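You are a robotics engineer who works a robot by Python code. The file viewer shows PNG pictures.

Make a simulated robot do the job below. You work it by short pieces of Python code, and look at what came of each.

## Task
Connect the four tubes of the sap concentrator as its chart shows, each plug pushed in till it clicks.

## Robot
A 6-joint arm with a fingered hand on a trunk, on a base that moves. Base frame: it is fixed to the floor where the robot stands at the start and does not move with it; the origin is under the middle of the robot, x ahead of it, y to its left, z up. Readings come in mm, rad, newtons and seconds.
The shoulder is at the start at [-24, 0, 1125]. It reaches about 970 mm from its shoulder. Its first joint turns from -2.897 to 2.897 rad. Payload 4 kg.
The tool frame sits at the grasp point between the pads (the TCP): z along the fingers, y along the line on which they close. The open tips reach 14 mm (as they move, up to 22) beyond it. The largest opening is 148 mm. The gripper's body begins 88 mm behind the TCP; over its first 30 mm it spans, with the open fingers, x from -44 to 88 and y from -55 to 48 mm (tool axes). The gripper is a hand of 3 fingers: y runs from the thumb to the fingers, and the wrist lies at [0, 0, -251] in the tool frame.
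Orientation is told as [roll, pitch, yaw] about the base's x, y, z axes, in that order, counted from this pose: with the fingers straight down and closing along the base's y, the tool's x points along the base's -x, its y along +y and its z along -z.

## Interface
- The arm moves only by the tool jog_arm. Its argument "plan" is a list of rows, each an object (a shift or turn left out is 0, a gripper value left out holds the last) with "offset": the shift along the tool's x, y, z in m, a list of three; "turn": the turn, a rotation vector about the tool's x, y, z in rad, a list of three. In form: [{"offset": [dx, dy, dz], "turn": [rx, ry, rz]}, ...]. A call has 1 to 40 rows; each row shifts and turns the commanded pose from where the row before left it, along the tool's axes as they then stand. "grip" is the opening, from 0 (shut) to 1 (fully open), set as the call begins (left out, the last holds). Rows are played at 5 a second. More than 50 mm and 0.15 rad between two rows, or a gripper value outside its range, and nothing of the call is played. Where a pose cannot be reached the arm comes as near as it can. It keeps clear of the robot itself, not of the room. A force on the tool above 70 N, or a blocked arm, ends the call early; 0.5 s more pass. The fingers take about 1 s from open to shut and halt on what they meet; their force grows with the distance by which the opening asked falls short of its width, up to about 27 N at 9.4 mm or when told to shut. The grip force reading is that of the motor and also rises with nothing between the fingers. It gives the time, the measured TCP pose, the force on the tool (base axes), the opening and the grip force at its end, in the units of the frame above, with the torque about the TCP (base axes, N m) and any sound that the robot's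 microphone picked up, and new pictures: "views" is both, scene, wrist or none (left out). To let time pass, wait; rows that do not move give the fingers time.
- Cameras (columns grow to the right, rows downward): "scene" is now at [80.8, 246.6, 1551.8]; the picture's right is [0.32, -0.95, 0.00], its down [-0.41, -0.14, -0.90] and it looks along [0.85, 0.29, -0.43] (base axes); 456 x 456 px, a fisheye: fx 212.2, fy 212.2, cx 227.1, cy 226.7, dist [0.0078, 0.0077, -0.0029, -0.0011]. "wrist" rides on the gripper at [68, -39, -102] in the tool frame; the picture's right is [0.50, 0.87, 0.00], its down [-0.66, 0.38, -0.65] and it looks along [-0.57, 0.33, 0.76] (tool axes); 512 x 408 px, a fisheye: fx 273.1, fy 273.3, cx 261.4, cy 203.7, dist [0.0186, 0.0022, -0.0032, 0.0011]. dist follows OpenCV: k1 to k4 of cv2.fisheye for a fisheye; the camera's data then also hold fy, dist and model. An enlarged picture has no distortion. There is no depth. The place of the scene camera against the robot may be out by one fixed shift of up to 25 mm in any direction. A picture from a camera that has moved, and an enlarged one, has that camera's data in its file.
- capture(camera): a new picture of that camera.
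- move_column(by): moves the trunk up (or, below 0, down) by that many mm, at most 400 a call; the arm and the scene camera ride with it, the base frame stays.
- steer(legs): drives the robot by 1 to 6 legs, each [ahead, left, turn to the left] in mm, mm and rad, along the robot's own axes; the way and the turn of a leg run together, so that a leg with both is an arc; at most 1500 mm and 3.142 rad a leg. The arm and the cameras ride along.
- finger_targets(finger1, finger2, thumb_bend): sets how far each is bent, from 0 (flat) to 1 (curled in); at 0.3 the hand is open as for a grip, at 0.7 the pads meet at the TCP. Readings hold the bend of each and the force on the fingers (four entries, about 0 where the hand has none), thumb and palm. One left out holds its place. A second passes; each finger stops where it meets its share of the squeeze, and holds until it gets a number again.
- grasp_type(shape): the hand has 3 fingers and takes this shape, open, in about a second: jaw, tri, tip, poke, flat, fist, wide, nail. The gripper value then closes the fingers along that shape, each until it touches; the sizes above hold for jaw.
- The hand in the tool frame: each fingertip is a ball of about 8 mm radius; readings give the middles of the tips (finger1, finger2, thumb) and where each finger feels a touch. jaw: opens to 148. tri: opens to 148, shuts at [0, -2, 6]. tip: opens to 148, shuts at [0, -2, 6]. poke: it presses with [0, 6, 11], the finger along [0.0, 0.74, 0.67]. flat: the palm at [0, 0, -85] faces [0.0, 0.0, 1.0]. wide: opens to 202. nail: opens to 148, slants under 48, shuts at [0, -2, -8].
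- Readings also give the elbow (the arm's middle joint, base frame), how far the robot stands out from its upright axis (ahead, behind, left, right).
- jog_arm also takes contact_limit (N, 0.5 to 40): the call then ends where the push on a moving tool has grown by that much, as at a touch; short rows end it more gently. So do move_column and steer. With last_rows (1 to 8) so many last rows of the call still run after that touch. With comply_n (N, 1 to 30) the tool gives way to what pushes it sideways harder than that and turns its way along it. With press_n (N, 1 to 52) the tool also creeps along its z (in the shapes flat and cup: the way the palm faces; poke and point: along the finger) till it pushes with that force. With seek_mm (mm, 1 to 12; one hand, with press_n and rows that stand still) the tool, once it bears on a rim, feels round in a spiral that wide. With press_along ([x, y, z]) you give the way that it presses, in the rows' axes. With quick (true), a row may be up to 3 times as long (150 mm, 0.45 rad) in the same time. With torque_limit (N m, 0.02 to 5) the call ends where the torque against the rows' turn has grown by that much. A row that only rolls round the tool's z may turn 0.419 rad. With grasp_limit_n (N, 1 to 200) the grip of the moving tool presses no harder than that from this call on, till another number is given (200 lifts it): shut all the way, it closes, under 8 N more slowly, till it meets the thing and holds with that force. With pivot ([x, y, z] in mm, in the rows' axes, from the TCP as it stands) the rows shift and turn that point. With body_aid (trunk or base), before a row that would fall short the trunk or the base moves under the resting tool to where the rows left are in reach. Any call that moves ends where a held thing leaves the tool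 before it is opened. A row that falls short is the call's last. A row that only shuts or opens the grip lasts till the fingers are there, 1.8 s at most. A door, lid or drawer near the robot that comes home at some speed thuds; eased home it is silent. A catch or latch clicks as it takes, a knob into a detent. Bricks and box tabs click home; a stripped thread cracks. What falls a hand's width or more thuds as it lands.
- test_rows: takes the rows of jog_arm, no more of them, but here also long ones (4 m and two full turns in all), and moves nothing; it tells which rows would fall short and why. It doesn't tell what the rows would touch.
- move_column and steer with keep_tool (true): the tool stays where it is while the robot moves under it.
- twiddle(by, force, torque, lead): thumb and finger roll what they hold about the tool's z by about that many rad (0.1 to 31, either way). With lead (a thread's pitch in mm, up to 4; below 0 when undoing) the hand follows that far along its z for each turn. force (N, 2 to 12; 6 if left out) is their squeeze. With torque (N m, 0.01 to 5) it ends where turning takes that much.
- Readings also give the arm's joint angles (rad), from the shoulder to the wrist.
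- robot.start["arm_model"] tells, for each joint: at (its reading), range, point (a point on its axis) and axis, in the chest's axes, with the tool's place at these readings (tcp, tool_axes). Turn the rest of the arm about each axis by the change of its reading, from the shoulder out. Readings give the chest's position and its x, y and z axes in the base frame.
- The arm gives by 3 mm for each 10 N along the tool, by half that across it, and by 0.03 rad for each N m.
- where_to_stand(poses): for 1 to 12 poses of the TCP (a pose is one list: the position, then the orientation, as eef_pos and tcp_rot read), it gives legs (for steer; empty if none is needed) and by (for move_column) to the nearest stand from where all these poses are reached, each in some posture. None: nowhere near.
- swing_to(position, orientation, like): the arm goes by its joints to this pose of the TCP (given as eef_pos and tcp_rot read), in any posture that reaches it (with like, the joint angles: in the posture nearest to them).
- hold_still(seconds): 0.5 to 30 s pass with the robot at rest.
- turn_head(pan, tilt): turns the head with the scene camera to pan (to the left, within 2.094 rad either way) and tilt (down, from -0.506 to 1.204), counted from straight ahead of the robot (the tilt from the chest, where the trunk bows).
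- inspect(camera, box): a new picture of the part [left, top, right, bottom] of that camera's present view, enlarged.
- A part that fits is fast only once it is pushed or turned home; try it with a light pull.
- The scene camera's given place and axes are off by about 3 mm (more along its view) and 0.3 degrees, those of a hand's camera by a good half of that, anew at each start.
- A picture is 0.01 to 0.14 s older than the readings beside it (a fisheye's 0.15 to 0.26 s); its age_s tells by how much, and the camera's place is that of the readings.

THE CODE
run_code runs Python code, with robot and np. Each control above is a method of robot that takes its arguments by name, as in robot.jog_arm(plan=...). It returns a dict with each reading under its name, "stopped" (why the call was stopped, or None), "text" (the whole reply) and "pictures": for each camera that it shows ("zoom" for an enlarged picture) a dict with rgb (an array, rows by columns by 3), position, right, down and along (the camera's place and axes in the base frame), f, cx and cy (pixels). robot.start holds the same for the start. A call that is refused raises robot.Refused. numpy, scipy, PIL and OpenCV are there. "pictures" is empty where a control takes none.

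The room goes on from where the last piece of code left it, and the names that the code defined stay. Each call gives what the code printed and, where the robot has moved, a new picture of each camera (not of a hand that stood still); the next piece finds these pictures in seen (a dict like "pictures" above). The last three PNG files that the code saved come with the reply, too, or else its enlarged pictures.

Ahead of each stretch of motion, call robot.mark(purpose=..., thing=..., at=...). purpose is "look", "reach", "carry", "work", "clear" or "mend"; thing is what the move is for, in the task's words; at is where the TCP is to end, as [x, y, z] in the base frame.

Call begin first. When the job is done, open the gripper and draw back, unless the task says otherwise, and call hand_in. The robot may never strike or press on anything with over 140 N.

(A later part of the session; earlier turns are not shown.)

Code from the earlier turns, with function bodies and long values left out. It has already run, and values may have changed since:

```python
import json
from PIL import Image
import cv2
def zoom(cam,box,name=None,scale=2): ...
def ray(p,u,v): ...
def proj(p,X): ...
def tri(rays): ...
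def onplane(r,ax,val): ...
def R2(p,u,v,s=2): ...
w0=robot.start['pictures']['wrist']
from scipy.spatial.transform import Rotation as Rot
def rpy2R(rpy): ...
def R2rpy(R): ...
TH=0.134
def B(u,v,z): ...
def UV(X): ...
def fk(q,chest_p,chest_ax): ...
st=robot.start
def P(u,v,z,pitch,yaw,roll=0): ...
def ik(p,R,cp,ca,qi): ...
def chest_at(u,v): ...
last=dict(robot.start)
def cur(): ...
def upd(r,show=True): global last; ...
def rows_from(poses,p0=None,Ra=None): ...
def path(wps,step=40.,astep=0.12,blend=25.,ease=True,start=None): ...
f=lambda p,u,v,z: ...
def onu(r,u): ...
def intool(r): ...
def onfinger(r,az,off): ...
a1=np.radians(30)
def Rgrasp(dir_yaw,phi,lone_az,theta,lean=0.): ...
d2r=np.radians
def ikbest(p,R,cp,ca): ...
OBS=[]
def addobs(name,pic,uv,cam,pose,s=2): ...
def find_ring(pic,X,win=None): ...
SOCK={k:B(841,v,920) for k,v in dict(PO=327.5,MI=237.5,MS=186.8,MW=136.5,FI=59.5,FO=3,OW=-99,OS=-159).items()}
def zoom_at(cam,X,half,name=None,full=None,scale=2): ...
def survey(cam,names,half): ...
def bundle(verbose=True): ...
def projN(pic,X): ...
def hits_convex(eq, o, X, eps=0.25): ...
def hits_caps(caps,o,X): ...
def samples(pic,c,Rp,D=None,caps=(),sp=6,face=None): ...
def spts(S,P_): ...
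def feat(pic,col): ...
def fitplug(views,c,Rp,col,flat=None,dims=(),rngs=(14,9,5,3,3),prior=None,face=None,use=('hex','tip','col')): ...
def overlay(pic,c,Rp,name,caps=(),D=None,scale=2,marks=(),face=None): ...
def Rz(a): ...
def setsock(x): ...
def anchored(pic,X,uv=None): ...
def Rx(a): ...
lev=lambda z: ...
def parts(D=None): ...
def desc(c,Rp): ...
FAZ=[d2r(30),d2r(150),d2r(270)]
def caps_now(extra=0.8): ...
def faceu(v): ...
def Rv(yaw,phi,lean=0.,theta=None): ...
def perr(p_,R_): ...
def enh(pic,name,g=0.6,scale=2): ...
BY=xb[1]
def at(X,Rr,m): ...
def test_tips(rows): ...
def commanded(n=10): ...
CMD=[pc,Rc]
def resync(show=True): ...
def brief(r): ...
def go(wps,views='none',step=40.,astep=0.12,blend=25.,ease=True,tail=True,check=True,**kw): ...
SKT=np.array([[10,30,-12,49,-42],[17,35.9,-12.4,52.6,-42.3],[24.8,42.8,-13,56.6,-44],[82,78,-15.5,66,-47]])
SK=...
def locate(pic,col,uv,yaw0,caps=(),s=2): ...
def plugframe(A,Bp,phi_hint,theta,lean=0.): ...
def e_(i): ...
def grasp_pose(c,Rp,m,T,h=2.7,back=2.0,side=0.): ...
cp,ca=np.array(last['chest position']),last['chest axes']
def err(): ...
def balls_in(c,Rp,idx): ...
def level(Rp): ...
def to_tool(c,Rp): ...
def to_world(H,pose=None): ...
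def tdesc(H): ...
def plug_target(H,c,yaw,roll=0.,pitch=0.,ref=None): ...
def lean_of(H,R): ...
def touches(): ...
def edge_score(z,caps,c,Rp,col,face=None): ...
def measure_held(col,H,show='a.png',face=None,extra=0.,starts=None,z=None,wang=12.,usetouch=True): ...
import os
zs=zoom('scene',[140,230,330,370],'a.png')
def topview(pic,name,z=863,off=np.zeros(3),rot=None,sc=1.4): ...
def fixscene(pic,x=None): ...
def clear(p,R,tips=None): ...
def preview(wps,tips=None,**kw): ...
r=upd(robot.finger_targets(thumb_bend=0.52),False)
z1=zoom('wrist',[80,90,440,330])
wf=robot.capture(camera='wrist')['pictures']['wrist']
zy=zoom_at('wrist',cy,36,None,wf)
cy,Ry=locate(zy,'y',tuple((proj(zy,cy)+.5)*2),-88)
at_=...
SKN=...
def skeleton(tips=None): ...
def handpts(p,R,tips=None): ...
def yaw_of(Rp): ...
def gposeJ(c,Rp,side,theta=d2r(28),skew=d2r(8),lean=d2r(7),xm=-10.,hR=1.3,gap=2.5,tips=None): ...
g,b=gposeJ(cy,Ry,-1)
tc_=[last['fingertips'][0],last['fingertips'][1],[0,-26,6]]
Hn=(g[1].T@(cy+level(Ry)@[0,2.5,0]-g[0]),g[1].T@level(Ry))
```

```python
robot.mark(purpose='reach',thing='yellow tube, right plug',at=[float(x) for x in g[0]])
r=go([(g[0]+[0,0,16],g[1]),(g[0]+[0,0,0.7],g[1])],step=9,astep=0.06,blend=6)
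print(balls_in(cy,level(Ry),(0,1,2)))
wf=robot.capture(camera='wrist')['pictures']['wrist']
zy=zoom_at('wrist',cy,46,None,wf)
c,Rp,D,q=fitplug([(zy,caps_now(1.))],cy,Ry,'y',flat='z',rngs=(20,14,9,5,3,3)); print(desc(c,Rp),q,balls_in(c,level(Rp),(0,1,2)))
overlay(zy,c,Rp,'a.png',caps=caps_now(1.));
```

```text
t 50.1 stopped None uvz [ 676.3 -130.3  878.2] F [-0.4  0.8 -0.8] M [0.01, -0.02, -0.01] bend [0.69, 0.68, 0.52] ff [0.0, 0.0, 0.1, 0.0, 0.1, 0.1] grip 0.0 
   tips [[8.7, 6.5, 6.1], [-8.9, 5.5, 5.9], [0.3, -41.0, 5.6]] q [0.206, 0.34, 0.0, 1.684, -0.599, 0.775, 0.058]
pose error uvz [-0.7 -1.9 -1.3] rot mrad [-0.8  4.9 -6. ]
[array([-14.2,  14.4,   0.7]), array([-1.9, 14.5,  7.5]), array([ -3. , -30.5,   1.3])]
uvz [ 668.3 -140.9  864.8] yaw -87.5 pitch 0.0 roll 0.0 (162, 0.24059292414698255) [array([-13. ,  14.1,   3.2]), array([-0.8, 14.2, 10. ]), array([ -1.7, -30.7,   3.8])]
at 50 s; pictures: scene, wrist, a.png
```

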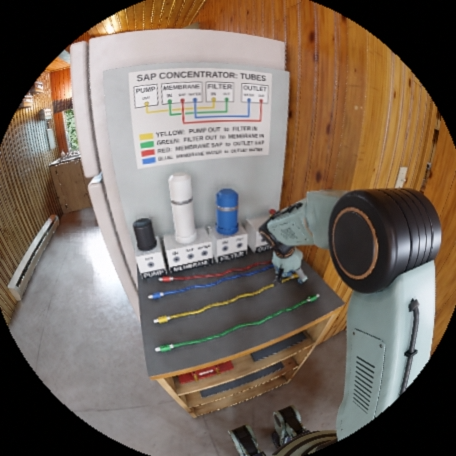

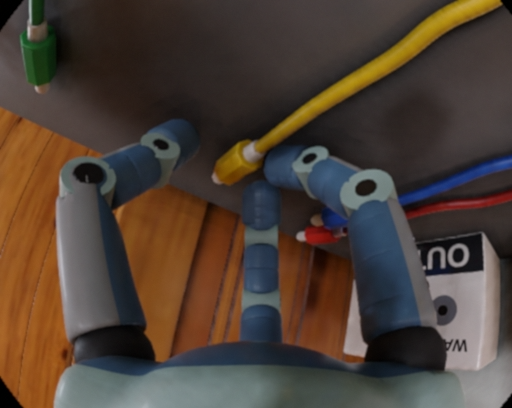

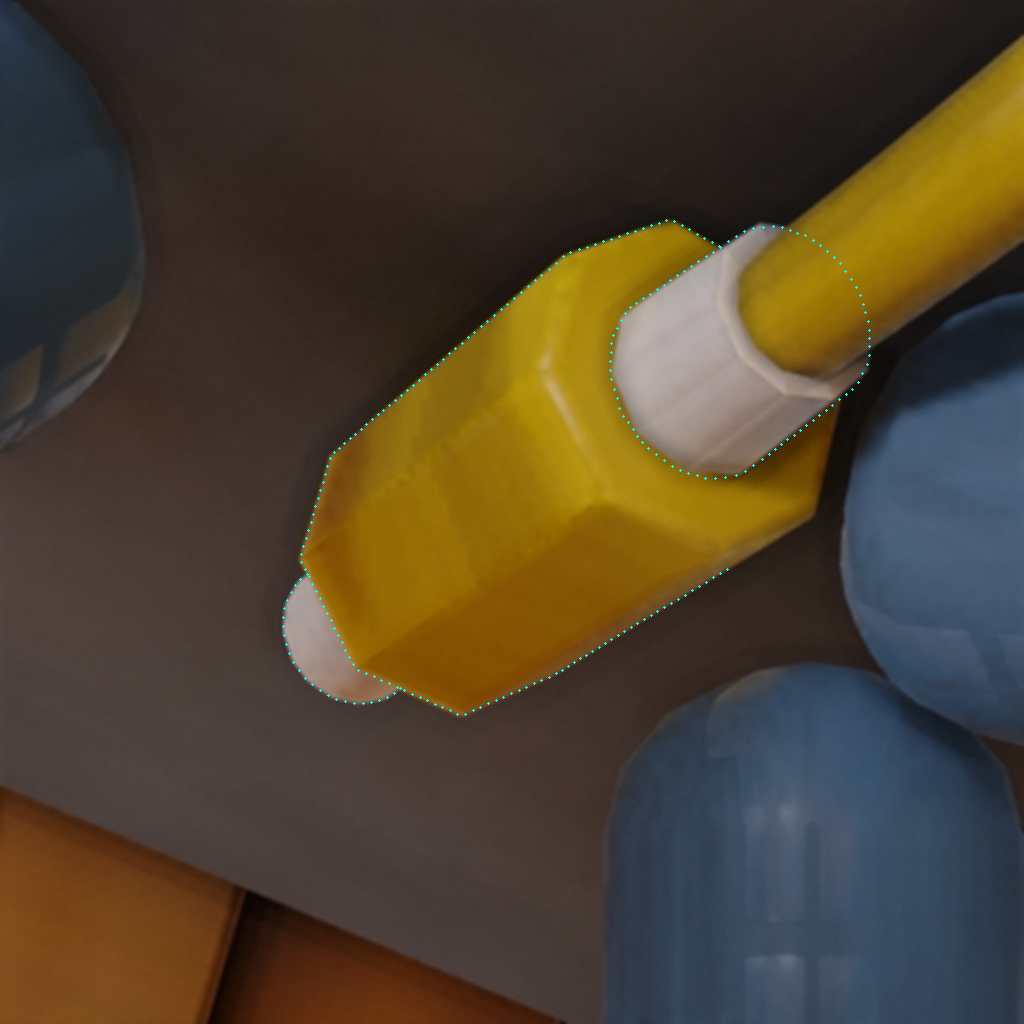

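```python
def camC(pic): return np.array([pic['right'],pic['down'],pic['along']]).T
Rs=rpy2R(st['tcp_rot']); CT=Rs.T@camC(w0); Ct=Rs.T@(w0['position']-np.array(st['eef_pos'])); print(Ct,CT)
Ct=np.mean([o_['R'].T@(o_['o']-o_['p']) for o_ in OBS if o_['cam']=='wrist'],0); CT=Rot.from_matrix([o_['R'].T@o_['C'] for o_ in OBS if o_['cam']=='wrist']).mean().as_matrix(); print(Ct,CT)
def pose_from(pic):
    R=camC(pic)@CT.T; return pic['position']-R@Ct,R
p2,R2_=pose_from(zy); p,R=cur(); print(UV(p2-p),Rot.from_matrix(R2_@R.T).as_rotvec()*1e3)
print(robot.capture(camera='wrist')['text'])
```

```text
[  67.8   -39.1  -102.16] [[ 0.5  -0.65 -0.57]
 [ 0.87  0.38  0.33]
 [ 0.   -0.65  0.76]]
[  67.26  -38.81 -102.48] [[ 0.5  -0.65 -0.57]
 [ 0.87  0.38  0.33]
 [ 0.   -0.65  0.76]]
[ 0.75  3.04 -0.23] [ 1.3  -2.2   1.51]
taken
at 50 s; pictures: none, as the robot has not moved
```

```python
def settle():
    global last
    pic=robot.capture(camera='wrist')['pictures']['wrist']; p,R=pose_from(pic)
    last=dict(last); last['eef_pos']=list(p); last['tcp_rot']=list(R2rpy(R)); return pic
wf=settle(); perr(*CMD); print(balls_in(c,level(Rp),(0,1,2)))
z1=zoom('wrist',[150,100,320,250]); p,R=cur()
im=np.array(Image.fromarray((255*(z1['rgb']/255.)**0.7).astype(np.uint8)).resize((1024,1024),Image.LANCZOS))
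def draw_sphere(im,pic,X,rad,colr):
    d=X-pic['position']; L=np.linalg.norm(d); d=d/L; a=np.cross(d,[0,0,1]); a/=np.linalg.norm(a); b=np.cross(d,a)
    for t_ in np.linspace(0,2*np.pi,50):
        q=(projN(pic,np.array([X+rad*(a*np.cos(t_)+b*np.sin(t_))]))[0]+.5)*2; cv2.circle(im,(int(q[0]),int(q[1])),1,colr,-1)
for x in last['fingertips']: draw_sphere(im,z1,p+R@np.array(x),8,(255,0,0))
Image.fromarray(im).save('a.png')
```

```text
pose error uvz [ 0.   1.1 -1.5] rot mrad [ 0.2  2.5 -4.5]
[array([-16.1,  15. ,   3. ]), array([-3.8, 15.1,  9.8]), array([ -4.7, -29.8,   3.4])]
at 50 s; pictures: a.png
```

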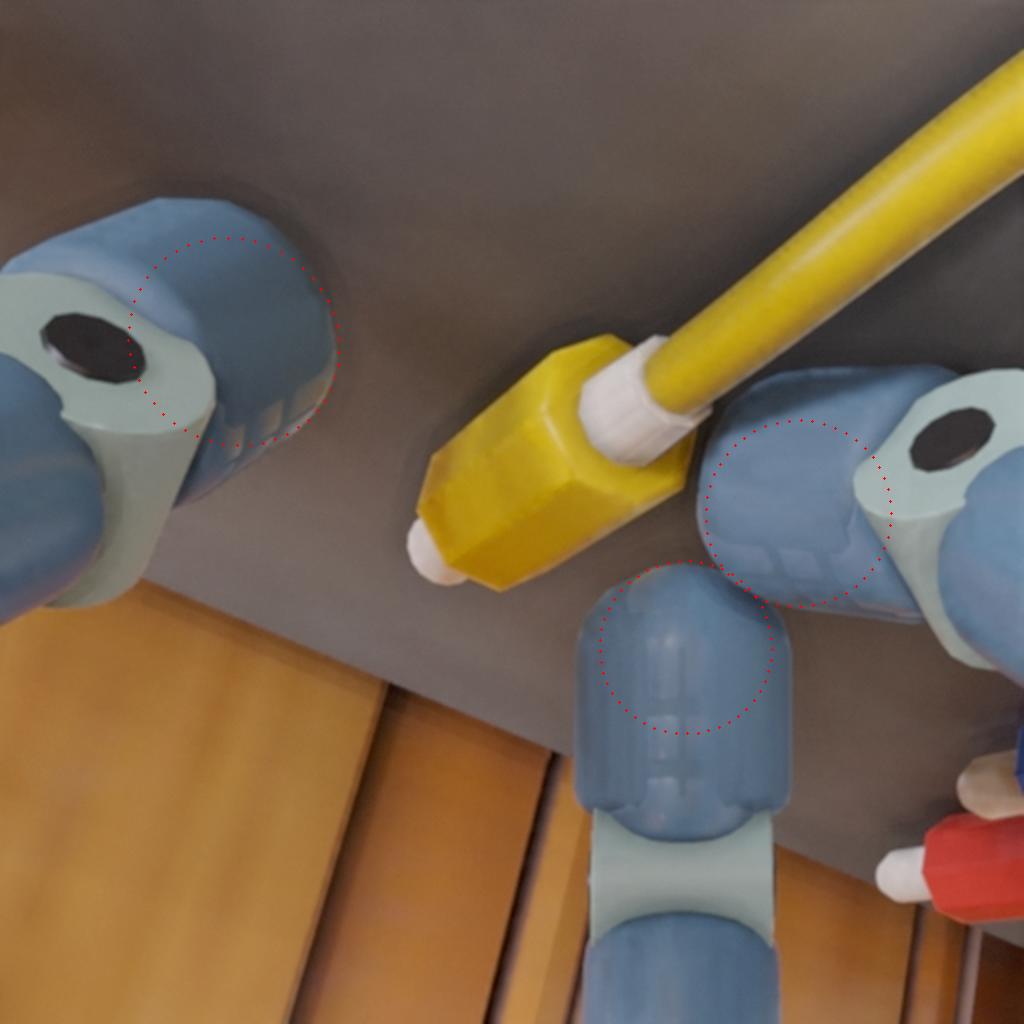

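```python
cy,Ry=c,Rp
def tips_in(c,Rp):
    p,R=cur(); return [np.round(level(Rp).T@(p+R@np.array(x)-c),1) for x in last['fingertips']]
print(tips_in(cy,Ry))
r=go([(CMD[0]+[0,0,-1.5],CMD[1])],step=1,contact_limit=2.5)
settle(); print(tips_in(cy,Ry))
r=upd(robot.finger_targets(thumb_bend=0.70),False); brief(r)
wf=settle(); print(tips_in(cy,Ry))
z1=zoom('wrist',[190,110,330,250]); enh(z1,'a.png',0.75)
```

```text
[array([-18.8,  15.7,   4.1]), array([-3.4, 16.1, 12.6]), array([ -6. , -30.8,   6. ])]
t 50.9 stopped None uvz [ 676.1 -129.5  878.4] F [-0.3 -0.1  0.5] M [0.0, -0.02, 0.0] bend [0.69, 0.68, 0.52] ff [0.0, 0.0, 0.1, 0.0, 0.0, 0.1] grip 0.1 
   tips [[8.7, 6.5, 6.1], [-8.9, 5.5, 5.9], [0.3, -41.0, 5.6]] q [0.204, 0.34, 0.0, 1.684, -0.6, 0.775, 0.061]
pose error uvz [-0.9 -1.1  0.4] rot mrad [ 0.6  1.5 -5.1]
[array([-18.3,  17.2,   3.8]), array([-2.8, 17.6, 12.4]), array([ -5.5, -29.2,   5.7])]
t 52.2 stopped None uvz [ 676.6 -128.4  881. ] F [-2.8 -1.4  6.2] M [-0.09, 0.13, 0.02] bend [0.68, 0.68, 0.7] ff [2.0, 0.5, 0.1, 0.1, 8.2, 0.0] grip 5.0 
   tips [[8.8, 7.3, 6.2], [-8.9, 5.5, 5.9], [0.1, -18.2, 12.3]] q [0.202, 0.339, 0.0, 1.679, -0.6, 0.785, 0.058]
   >> ['mean force: [-1.9, -0.16, 4.17]', 'touch: [[5.2, 3.2, 9.6], [-10.8, 1.9, 14.1], [2.8, -18.1, 18.1]]']
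[array([-18.9,  15.9,   7.1]), array([-3.4, 15.5, 15.8]), array([-5.5, -8.1,  4.7])]
at 52 s; pictures: scene, wrist, a.png
```

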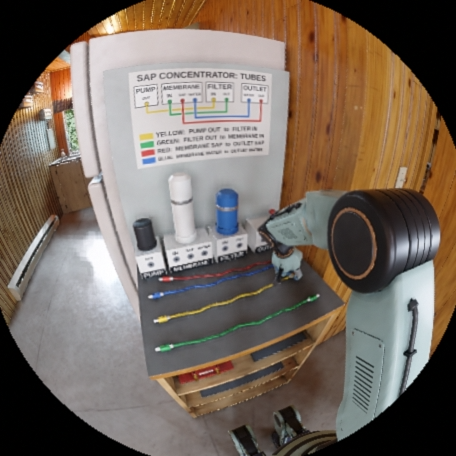

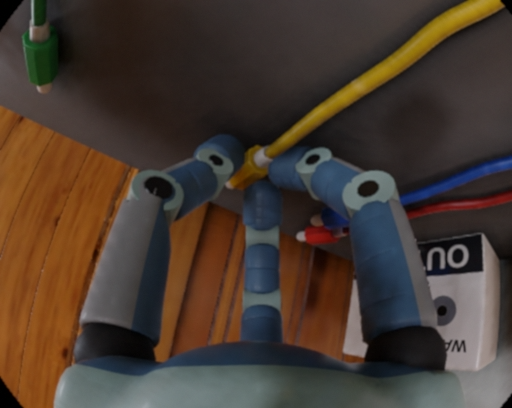

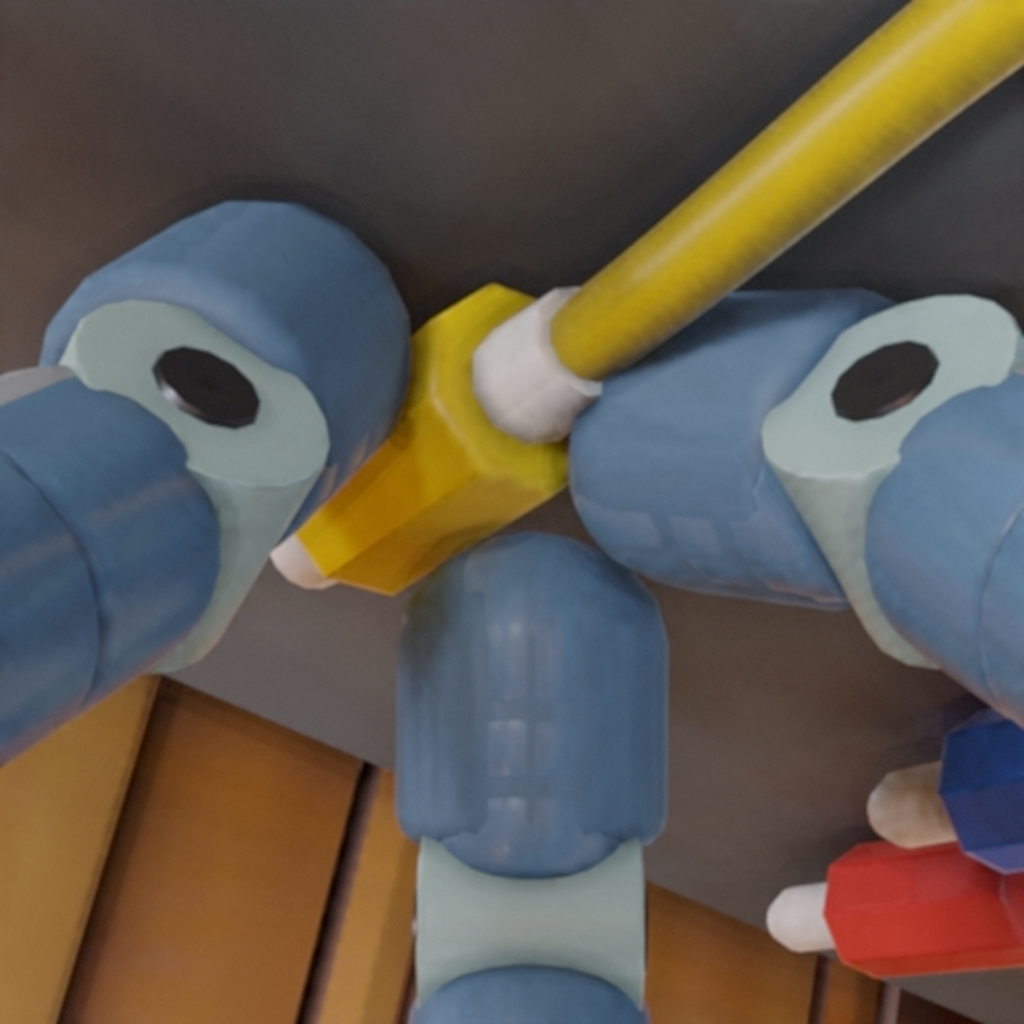

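```python
c0=cy+level(Ry)@np.array([0,5,0])
best=None
for dy in (0,-8,8):
    c,Rp,D,q=fitplug([(z1,caps_now(1.5))],c0,Rz(d2r(dy))@Ry,'y',rngs=(30,20,14,9,5,3,3),prior=lambda c,R:[(c[2]-865)*0.5]); sc=edge_score(z1,caps_now(1.5),c,Rp,'y'); print(desc(c,Rp),q,sc)
    if best is None or sc>best[0]: best=(sc,c,Rp)
_,c,Rp=best; print(tips_in(c,Rp)); p,R=cur(); print([np.round(level(Rp).T@(p+R@np.array(x)-c),1) for x in touches()])
overlay(z1,c,Rp,'a.png',caps=caps_now(1.5));
for nm,(u,v),off,az in [('th dist',(206,386),9,d2r(270))]:
    print(nm,np.round(onfinger(R2(z1,u,v),az,off),1))
print(np.round(onfinger(ray(wf,159,186),d2r(270),11),1))
```

```text
uvz [ 675.3 -141.9  867.1] yaw -85.1 pitch 0.8 roll -8.4 (44, 0.2592148527307846) 35.460625
uvz [ 675.3 -141.9  867.1] yaw -85.1 pitch 0.8 roll -8.4 (44, 0.26662791365079586) 35.465797
uvz [ 675.5 -142.4  866.7] yaw -85.1 pitch 0.9 roll -5.8 (45, 0.221137297916719) 35.9911
[array([-20.4,   9.6,   5.1]), array([-4.9,  8.5, 13.8]), array([ -7.9, -14.9,   2.7])]
[array([-15.3,   5.9,   3.7]), array([1. , 5.7, 7.4]), array([ -7.5, -14.5,  -3.7])]
th dist [ 26.1 -10.4]
[ 41.9 -39.9]
at 52 s; pictures: a.png
```

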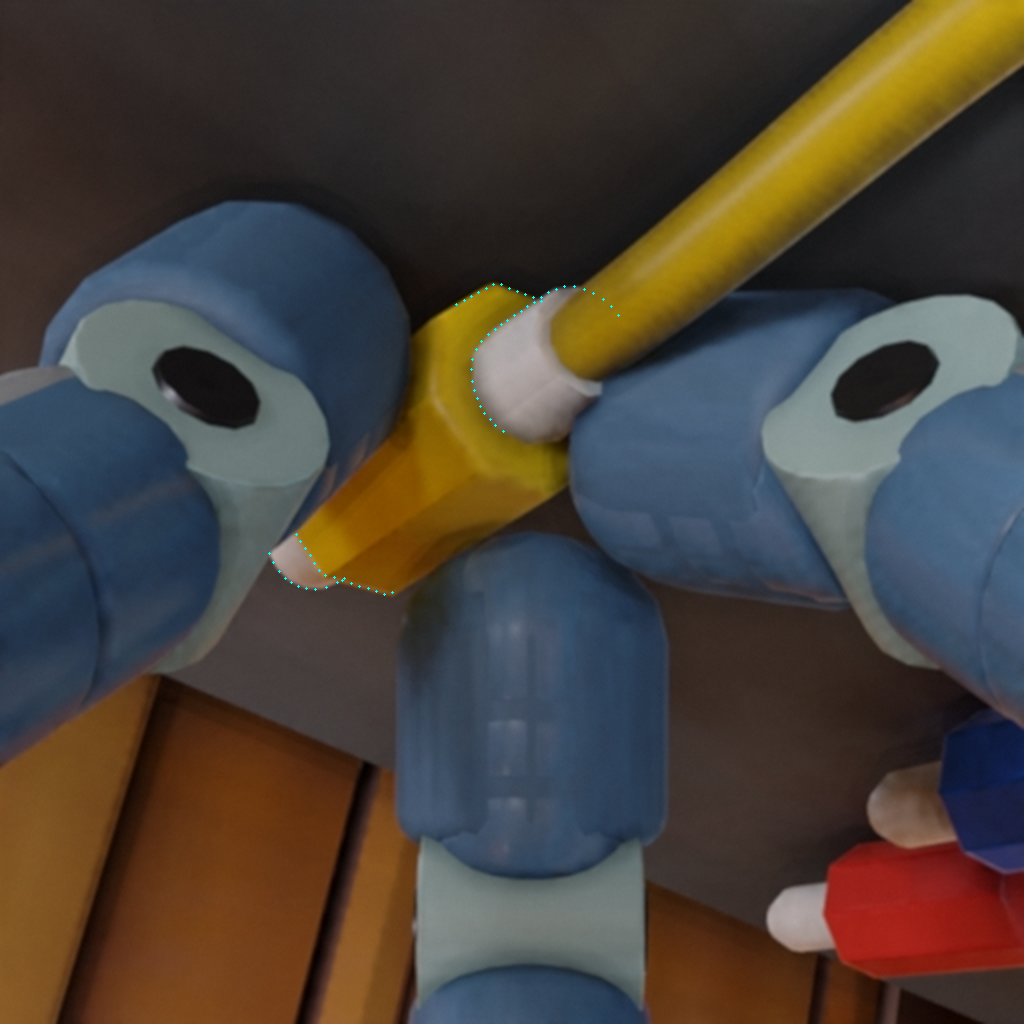

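```python
cy,Ry=c,Rp; W=level(Ry); p,R=cur()
piv=p+R@np.array(last['fingertips'][2]); Q=Rot.from_rotvec(-W[:,0]*d2r(6)).as_matrix()
np_=(piv+Q@(p-piv)+W@np.array([0,1.5,-0.3]),Q@R)
print([np.round(W.T@(np_[0]+np_[1]@np.array(x)-cy),1) for x in last['fingertips']])
r=go([np_],step=3,astep=0.04)
settle(); print(tips_in(cy,Ry))
r=upd(robot.finger_targets(thumb_bend=0.80),False); brief(r)
wf=settle(); print(tips_in(cy,Ry))
z1=zoom('wrist',[190,110,330,250]); enh(z1,'a.png',0.75)
```

```text
[array([-20.4,  11.2,   2.2]), array([-4.9, 11.1, 11. ]), array([ -7.9, -13.4,   2.4])]
t 53.4 stopped None uvz [ 679.4 -127.4  879.3] F [-0.8 -0.4  1.8] M [-0.03, -0.01, 0.01] bend [0.69, 0.68, 0.7] ff [1.7, 0.6, 0.0, 0.1, 3.0, 0.1] grip 2.8 
   tips [[8.8, 7.3, 6.2], [-10.5, 6.4, 7.0], [0.1, -19.2, 12.1]] q [0.185, 0.391, 0.0, 1.587, -0.578, 0.915, -0.009]
   >> ['touch: [[5.4, 2.2, 7.8], [-10.7, 1.6, 14.3], [-0.5, -12.8, 12.4]]']
pose error uvz [ 0.3 -0.4  0.3] rot mrad [-2.8 -3.  -0.5]
[array([-21.6,  11.6,   3.3]), array([-4.3, 12.6, 11.9]), array([ -9. , -14. ,   3.6])]
t 54.3 stopped None uvz [ 677.7 -127.7  880.3] F [-0.9 -1.6  3.7] M [-0.05, 0.01, -0.02] bend [0.66, 0.66, 0.7] ff [7.0, 4.3, 0.0, 0.0, 12.2, 0.0] grip 11.7 
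   tips [[9.8, 12.5, 6.6], [-9.6, 11.6, 6.8], [-0.7, -10.4, 6.9]] q [0.185, 0.391, 0.0, 1.585, -0.579, 0.916, -0.009]
   >> ['mean force: [-0.5, -1.23, 3.29]', 'touch: [[9.2, 7.6, 7.8], [-11.1, 6.5, 15.6], [1.7, -5.3, 9.9]]']
[array([-22.6,  16.6,   2.8]), array([-5.5, 17.6, 11.9]), array([-11.4,  -5.2,   8.7])]
at 54 s; pictures: scene, wrist, a.png
```

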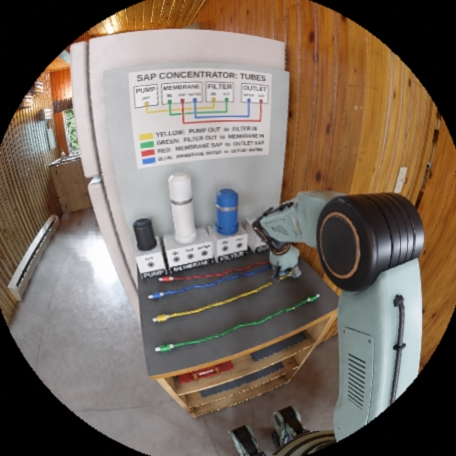

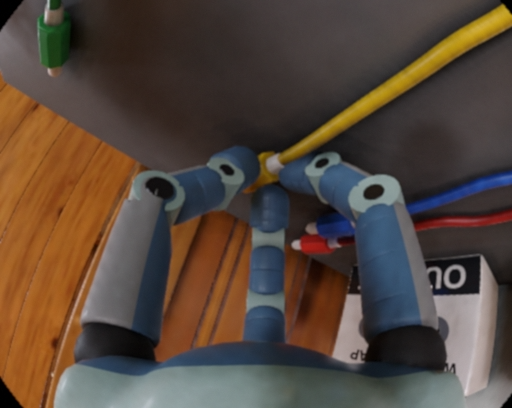

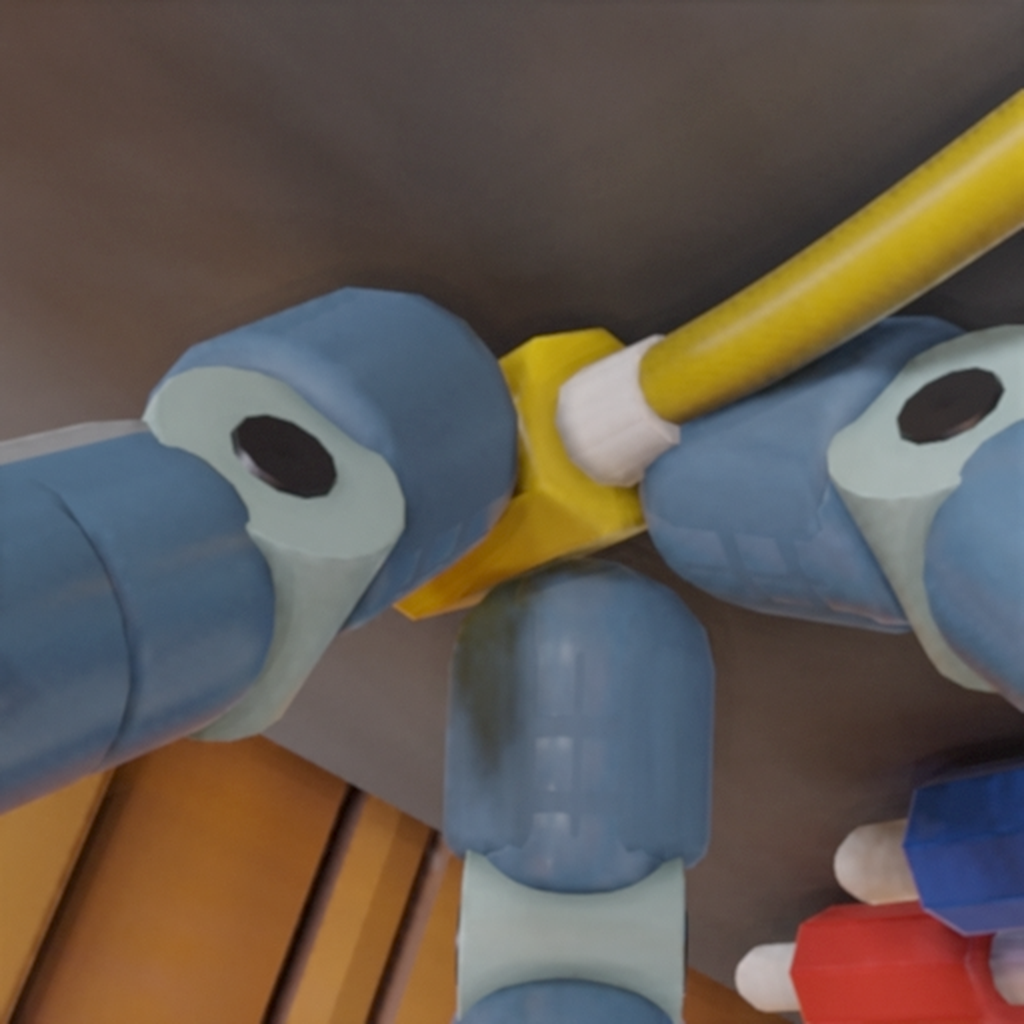

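```python
def refit(z,col,c0,Rp0,extra=0.5,face=None,zprior=None,rolls=(0,15,-15),offs=((0,0,0),),show='a.png'):
    caps=caps_now(extra); out=[]
    for ro in rolls:
      for off in offs:
        cs=c0+level(Rp0)@np.array(off,float); a_=Rp0[:,0]
        pr=lambda c,R:list((c-cs)*0.15)+list(np.cross(R[:,0],a_)*6)+([(c[2]-zprior)*0.5] if zprior else [])
        try: c,Rp,D,q=fitplug([(z,caps)],cs,Rp0@Rx(d2r(ro)),col,rngs=(24,14,9,5,3,3),prior=pr,face=face)
        except Exception as e: continue
        out.append((edge_score(z,caps,c,Rp,col,face),c,Rp,q))
    out.sort(key=lambda x:-x[0])
    for sc,c,Rp,q in out[:3]: print(round(sc,1),desc(c,Rp),'tip',np.round(UV(c+27*Rp[:,0]),1),q)
    sc,c,Rp,q=out[0]; p,R=cur()
    print('tips',tips_in(c,Rp),'touch',[np.round(level(Rp).T@(p+R@np.array(x)-c),1) for x in touches() if x is not None]); print(tdesc(to_tool(c,Rp)))
    if show:
        zz=dict(z); zz['rgb']=(255*(z['rgb']/255.)**0.7).astype(np.uint8); overlay(zz,c,Rp,show,caps=caps,face=face)
    return c,Rp
z1=zoom('wrist',[220,125,310,215])
c,Rp=refit(z1,'y',cy+W@np.array([0,7,0]),Ry,extra=-0.5,zprior=866,offs=((0,0,0),(0,-2,0),(-3,0,0)))
```

```text
46.1 uvz [ 682.5 -140.   866.7] yaw -89.8 pitch 1.7 roll 4.7 tip [ 682.5 -167.   867.5] (74, 0.28601953474619013)
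45.7 uvz [ 682.5 -140.   866.7] yaw -89.8 pitch 1.8 roll 4.6 tip [ 682.5 -167.   867.5] (74, 0.28976726890273263)
45.7 uvz [ 682.5 -140.   866.7] yaw -89.8 pitch 1.7 roll 4.6 tip [ 682.5 -167.   867.5] (74, 0.28044404079417984)
tips [array([-21.4,   7.8,   2.8]), array([-4.5, 10.1, 12. ]), array([ -8.5, -13. ,   8.7])] touch [array([-19.6,   3.1,   2.3]), array([1.9, 5.7, 5.2]), array([-10. ,  -8.3,   4.7])]
in tool c [-6.   1.5 19.1] az 190.6 tilt 27.0
at 54 s; pictures: a.png
```

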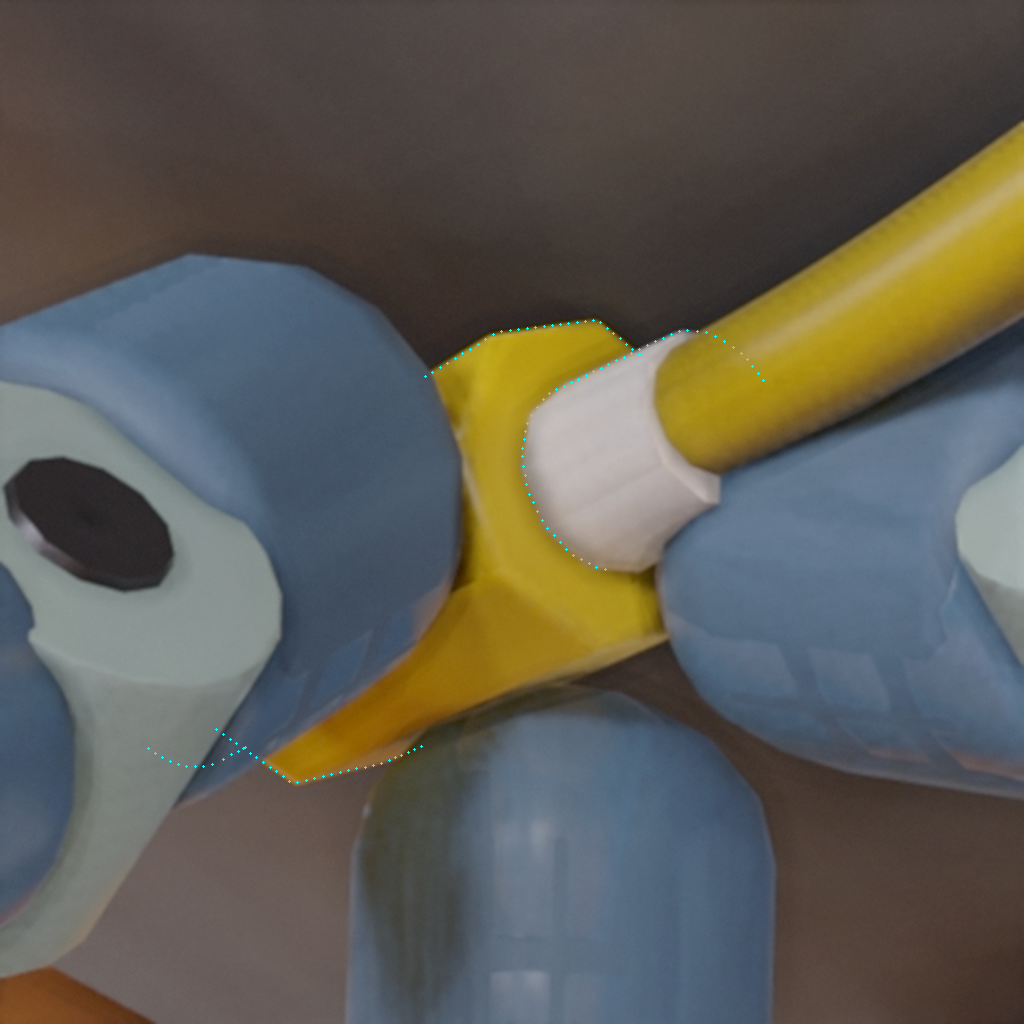

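```python
H=to_tool(c,Rp)
robot.mark(purpose='carry',thing='yellow tube, right plug to FILTER IN',at=[float(x) for x in plug_target(H,SOCK['FI']-B(13,0,0),BY,0)[0]])
r=go([(CMD[0]+[0,0,11],CMD[1])],step=4)
settle(); z1=zoom('wrist',[220,125,310,215])
c,Rp=refit(z1,'y',*to_world(H),extra=-0.5,rolls=(0,),offs=((0,0,0),(0,0,-2),(0,2,0),(0,-2,0)))
```

```text
t 55.5 stopped None uvz [ 679.8 -127.7  889.4] F [-0.2 -0.2  0.1] M [-0.01, -0.03, -0.01] bend [0.67, 0.69, 0.71] ff [5.0, 0.0, 0.0, 0.1, 5.4, 0.1] grip 5.1 
   tips [[10.2, 9.6, 5.1], [-9.1, 5.5, 4.5], [0.3, -4.7, 4.3]] q [0.185, 0.38, 0.0, 1.571, -0.567, 0.935, -0.026]
   >> ['touch: [[9.5, 6.0, 15.2], -, [3.3, -3.8, 12.8]]']
pose error uvz [ 0.8 -0.7 -0.6] rot mrad [-2.8 -3.  -0.5]
-22.2 uvz [ 679.9 -127.5  880. ] yaw -89.2 pitch -8.6 roll 21.4 tip [ 680.3 -154.2  876. ] (35, 0.2683816900742708)
-62.9 uvz [ 670.2 -102.6  885.8] yaw -57.9 pitch -40.7 roll 14.3 tip [ 681.1 -119.9  868.2] (52, 0.79404225838273)
-67.9 uvz [ 670.1 -125.9  887. ] yaw -112.7 pitch 5.8 roll -22.2 tip [ 659.7 -150.7  889.7] (42, 0.27883912316685844)
tips [array([-9.1,  7.9, -0.2]), array([7.9, 6.8, 9.7]), array([ 1.2, -4.7,  5.9])] touch [array([-3.1,  4.7, -8.6]), array([ 2.6, -4.1, -3. ])]
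in tool c [3.5 0.5 9. ] az 190.2 tilt 37.2
at 56 s; pictures: scene, wrist, a.png
```

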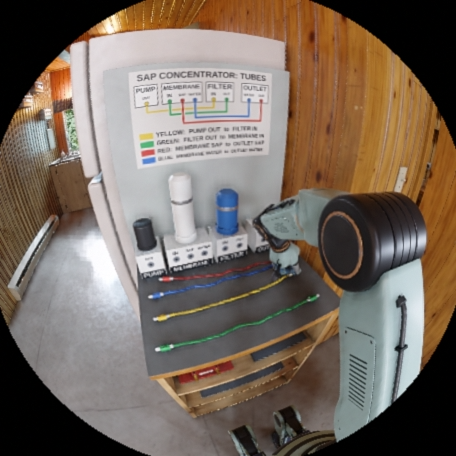

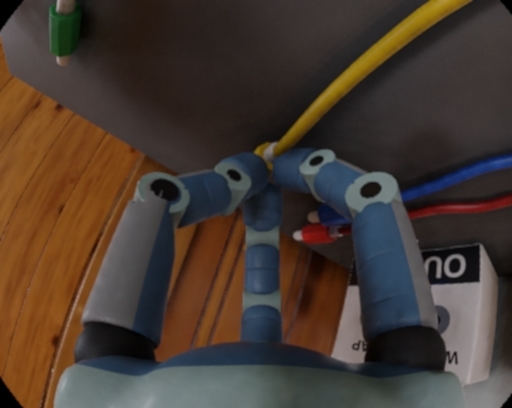

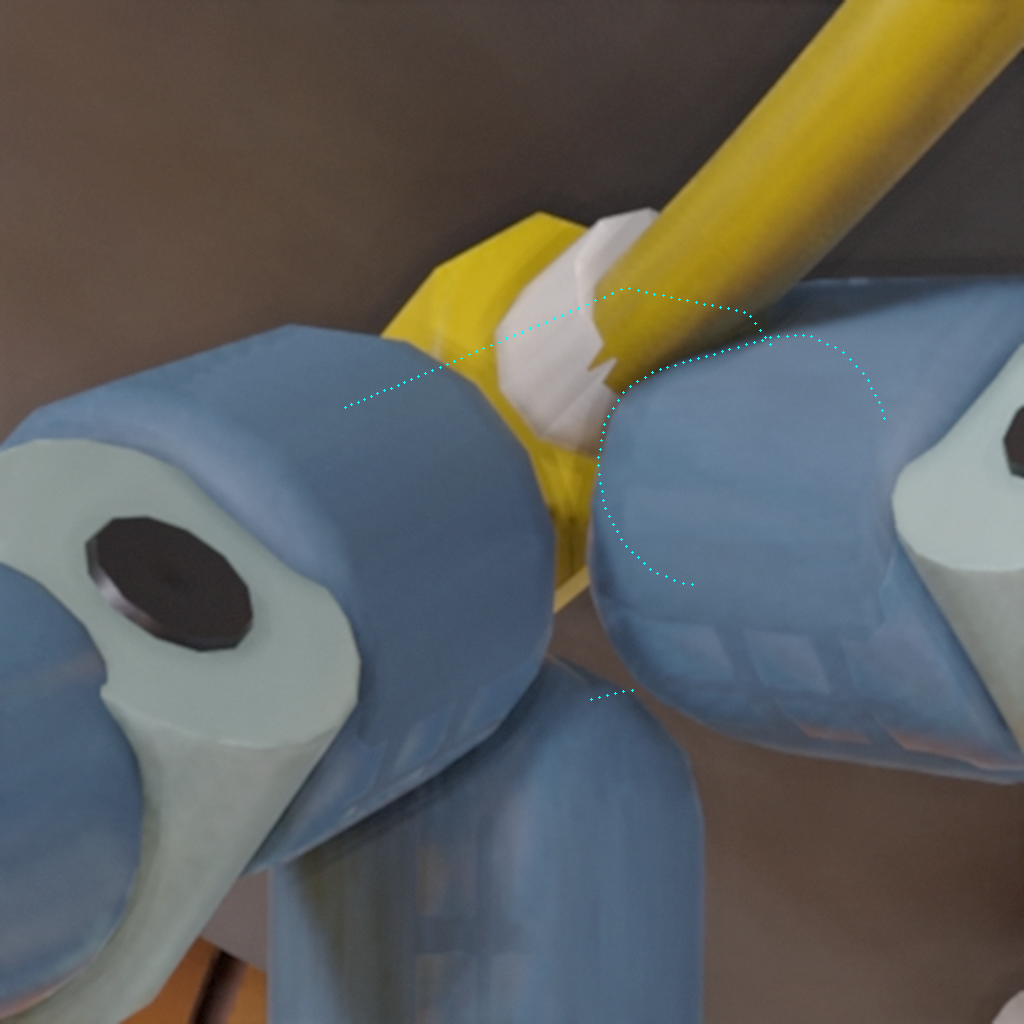

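```python
fs=sorted(f for f in os.listdir('pics') if f.endswith('.json'))
info=[]
for f_ in fs:
    j=json.load(open('pics/'+f_)); info.append((f_,j))
print(info[-1])
for f_,j in info:
    if 'wrist' in f_ and 'position' in j: print(f_,np.round(UV(np.array(j['position'])),0),end='; ')
```

```text
('260_wrist.json', {'position': [624.5, 58.5, 949.4], 'right': [0.6853, 0.6702, -0.2852], 'down': [0.4832, -0.1253, 0.8666], 'along': [0.545, -0.7316, -0.4095], 'f': 273.1, 'cx': 261.4, 'cy': 203.7, 'fy': 273.3, 'dist': [0.0186, 0.0022, -0.0032, 0.0011], 'model': 'fisheye', 'age_s': 0.176})
000_wrist.json [ 188.  198. 1421.]; 001_wrist.json [ 188.  198. 1421.]; 012_wrist.json [ 188.  198. 1421.]; 020_wrist.json [ 188.  198. 1421.]; 022_wrist.json [ 320.  -82. 1175.]; 023_wrist.json [ 320.  -82. 1175.]; 044_wrist.json [ 320.  -82. 1175.]; 054_wrist.json [ 324.  -83. 1024.]; 064_wrist.json [ 324.  -83. 1024.]; 073_wrist.json [ 502.   49. 1022.]; 083_wrist.json [ 500.   49. 1022.]; 088_wrist.json [ 500.   49. 1022.]; 090_wrist.json [ 500.   49. 1022.]; 099_wrist.json [ 500.   49. 1022.]; 101_wrist.json [ 500.   49. 1022.]; 102_wrist.json [ 500.   49. 1022.]; 104_wrist.json [ 500.   49. 1022.]; 107_wrist.json [ 500.   49. 1022.]; 109_wrist.json [ 500.   49. 1022.]; 111_wrist.json [ 740. -193.  979.]; 116_wrist.json [ 740. -193.  979.]; 117_wrist.json [ 740. -193.  979.]; 119_wrist.json [ 740. -193.  979.]; 122_wrist.json [ 740. -193.  979.]; 128_wrist.json [ 733. -226.  951.]; 141_wrist.json [ 733. -226.  951.]; 157_wrist.json [682. -18. 978.]; 160_wrist.json [682. -19. 979.]; 165_wrist.json [685. -19. 955.]; 171_wrist.json [716. -51. 965.]; 175_wrist.json [715. -51. 965.]; 179_wrist.json [717. -42. 930.]; 185_wrist.json [717. -45. 930.]; 190_wrist.json [673. -86. 979.]; 192_wrist.json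 [674. -86. 979.]; 208_wrist.json [ 709. -225. 1012.]; 212_wrist.json [ 709. -225. 1012.]; 213_wrist.json [ 709. -225. 1012.]; 217_wrist.json [ 709. -225. 1012.]; 221_wrist.json [ 709. -225. 1012.]; 227_wrist.json [636.  -8. 963.]; 230_wrist.json [637.  -9. 963.]; 232_wrist.json [637.  -9. 963.]; 235_wrist.json [618. -28. 934.]; 237_wrist.json [618. -28. 934.]; 238_wrist.json [618. -28. 934.]; 239_wrist.json [618. -28. 934.]; 243_wrist.json [620. -28. 933.]; 245_wrist.json [618. -27. 936.]; 247_wrist.json [618. -27. 936.]; 250_wrist.json [626. -25. 940.]; 252_wrist.json [626. -25. 940.]; 254_wrist.json [626. -25. 940.]; 258_wrist.json [627. -25. 949.]; 260_wrist.json [627. -25. 949.];
at 56 s; pictures: none, as the robot has not moved
```

```python
def load(n):
    j=json.load(open(f'pics/{n}.json')); d={k:(np.array(v) if isinstance(v,list) else v) for k,v in j.items()}; d['rgb']=np.array(Image.open(f'pics/{n}.png').convert('RGB')); return d
print([f_ for f_,j in info if 'scene' in f_ and 180<int(f_[:3])<215])
zs2=zoom('scene',[140,230,330,370])
a=topview(fixscene(zs),'b.png'); b=topview(fixscene(zs2),'b.png')
Image.fromarray(np.vstack([a[200:400],b[200:400],(0.5*a[200:400]+0.5*b[200:400]).astype(np.uint8)])).save('b.png')
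sl=load([f_ for f_,j in info if 'scene' in f_ and 188<int(f_[:3])<195][0][:-5]); sb=load([f_ for f_,j in info if 'scene' in f_ and 180<int(f_[:3])<187][-1][:-5])
Image.fromarray(np.vstack([cv2.resize(x['rgb'][230:310,140:300],None,fx=6,fy=6,interpolation=cv2.INTER_CUBIC) for x in (sb,sl)])).save('a.png')
```

```text
['185_scene.json', '192_scene.json', '210_scene.json', '212_scene.json']
at 56 s; pictures: b.png, a.png
```

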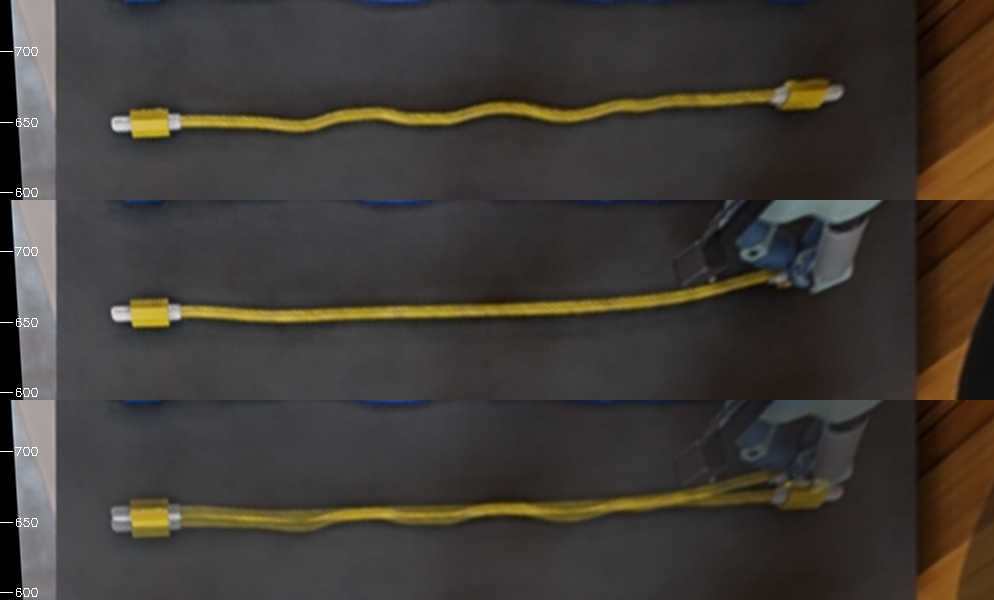

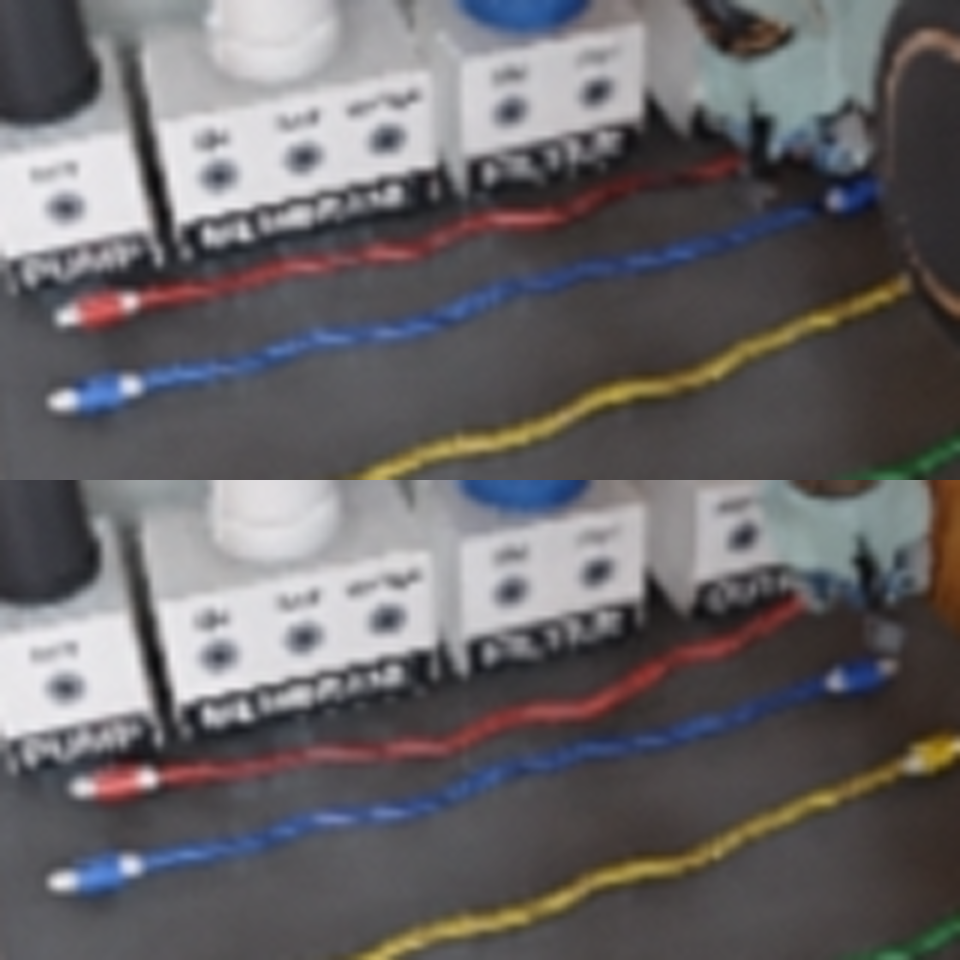

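```python
robot.mark(purpose='mend',thing='yellow tube, right plug: set down and grip anew',at=[float(x) for x in CMD[0]+[0,0,25]])
r=go([(CMD[0]+[0,0,-4],CMD[1])],step=4)
r=go([(CMD[0]+[0,0,2],CMD[1]),(CMD[0]+[0,0,26],CMD[1])],step=6,blend=2,grip=0.23)
r=upd(robot.finger_targets(thumb_bend=1.0),False); brief(r)
wf=settle()
```

```text
t 56.0 stopped None uvz [ 680.1 -127.   886.4] F [0.1 0.3 1.4] M [0.02, 0.0, 0.03] bend [0.68, 0.69, 0.71] ff [4.5, 0.0, 0.0, 0.0, 6.0, 0.0] grip 4.8 
   tips [[9.4, 9.0, 5.9], [-9.1, 5.5, 4.5], [0.3, -4.7, 4.3]] q [0.185, 0.386, 0.0, 1.574, -0.572, 0.93, -0.021]
   >> ['touch: [[8.6, 5.9, 15.4], -, [3.0, -3.7, 12.1]]']
pose error uvz [ 1.1 -0.   0.4] rot mrad [-3.2 -1.3  0.5]
t 57.4 stopped None uvz [ 678.5 -126.5  912.9] F [ 0.1 -0.1  0.2] M [0.0, 0.03, 0.02] bend [0.61, 0.61, 0.61] ff [0.1, 0.1, 0.1, 0.0, 0.0, 0.1] grip 0.0 
   tips [[21.0, 13.5, 6.8], [-21.2, 11.8, 5.5], [0.4, -24.8, 5.9]] q [0.187, 0.353, 0.0, 1.55, -0.548, 0.977, -0.061]
pose error uvz [-0.6  0.5  0.9] rot mrad [-1.  -1.7  2. ]
t 58.7 stopped None uvz [ 678.6 -126.6  912.7] F [0.3 1.  0.3] M [0.0, 0.03, 0.03] bend [0.61, 0.61, 1.0] ff [0.1, 0.0, 0.0, 0.0, 0.1, 0.0] grip 0.1 
   tips [[21.0, 13.5, 6.8], [-21.2, 11.8, 5.5], [-0.1, 27.2, -36.0]] q [0.187, 0.353, 0.0, 1.552, -0.55, 0.977, -0.059]
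   >> ['mean force: [0.29, 0.05, 0.03]']
at 59 s; pictures: scene, wrist
```

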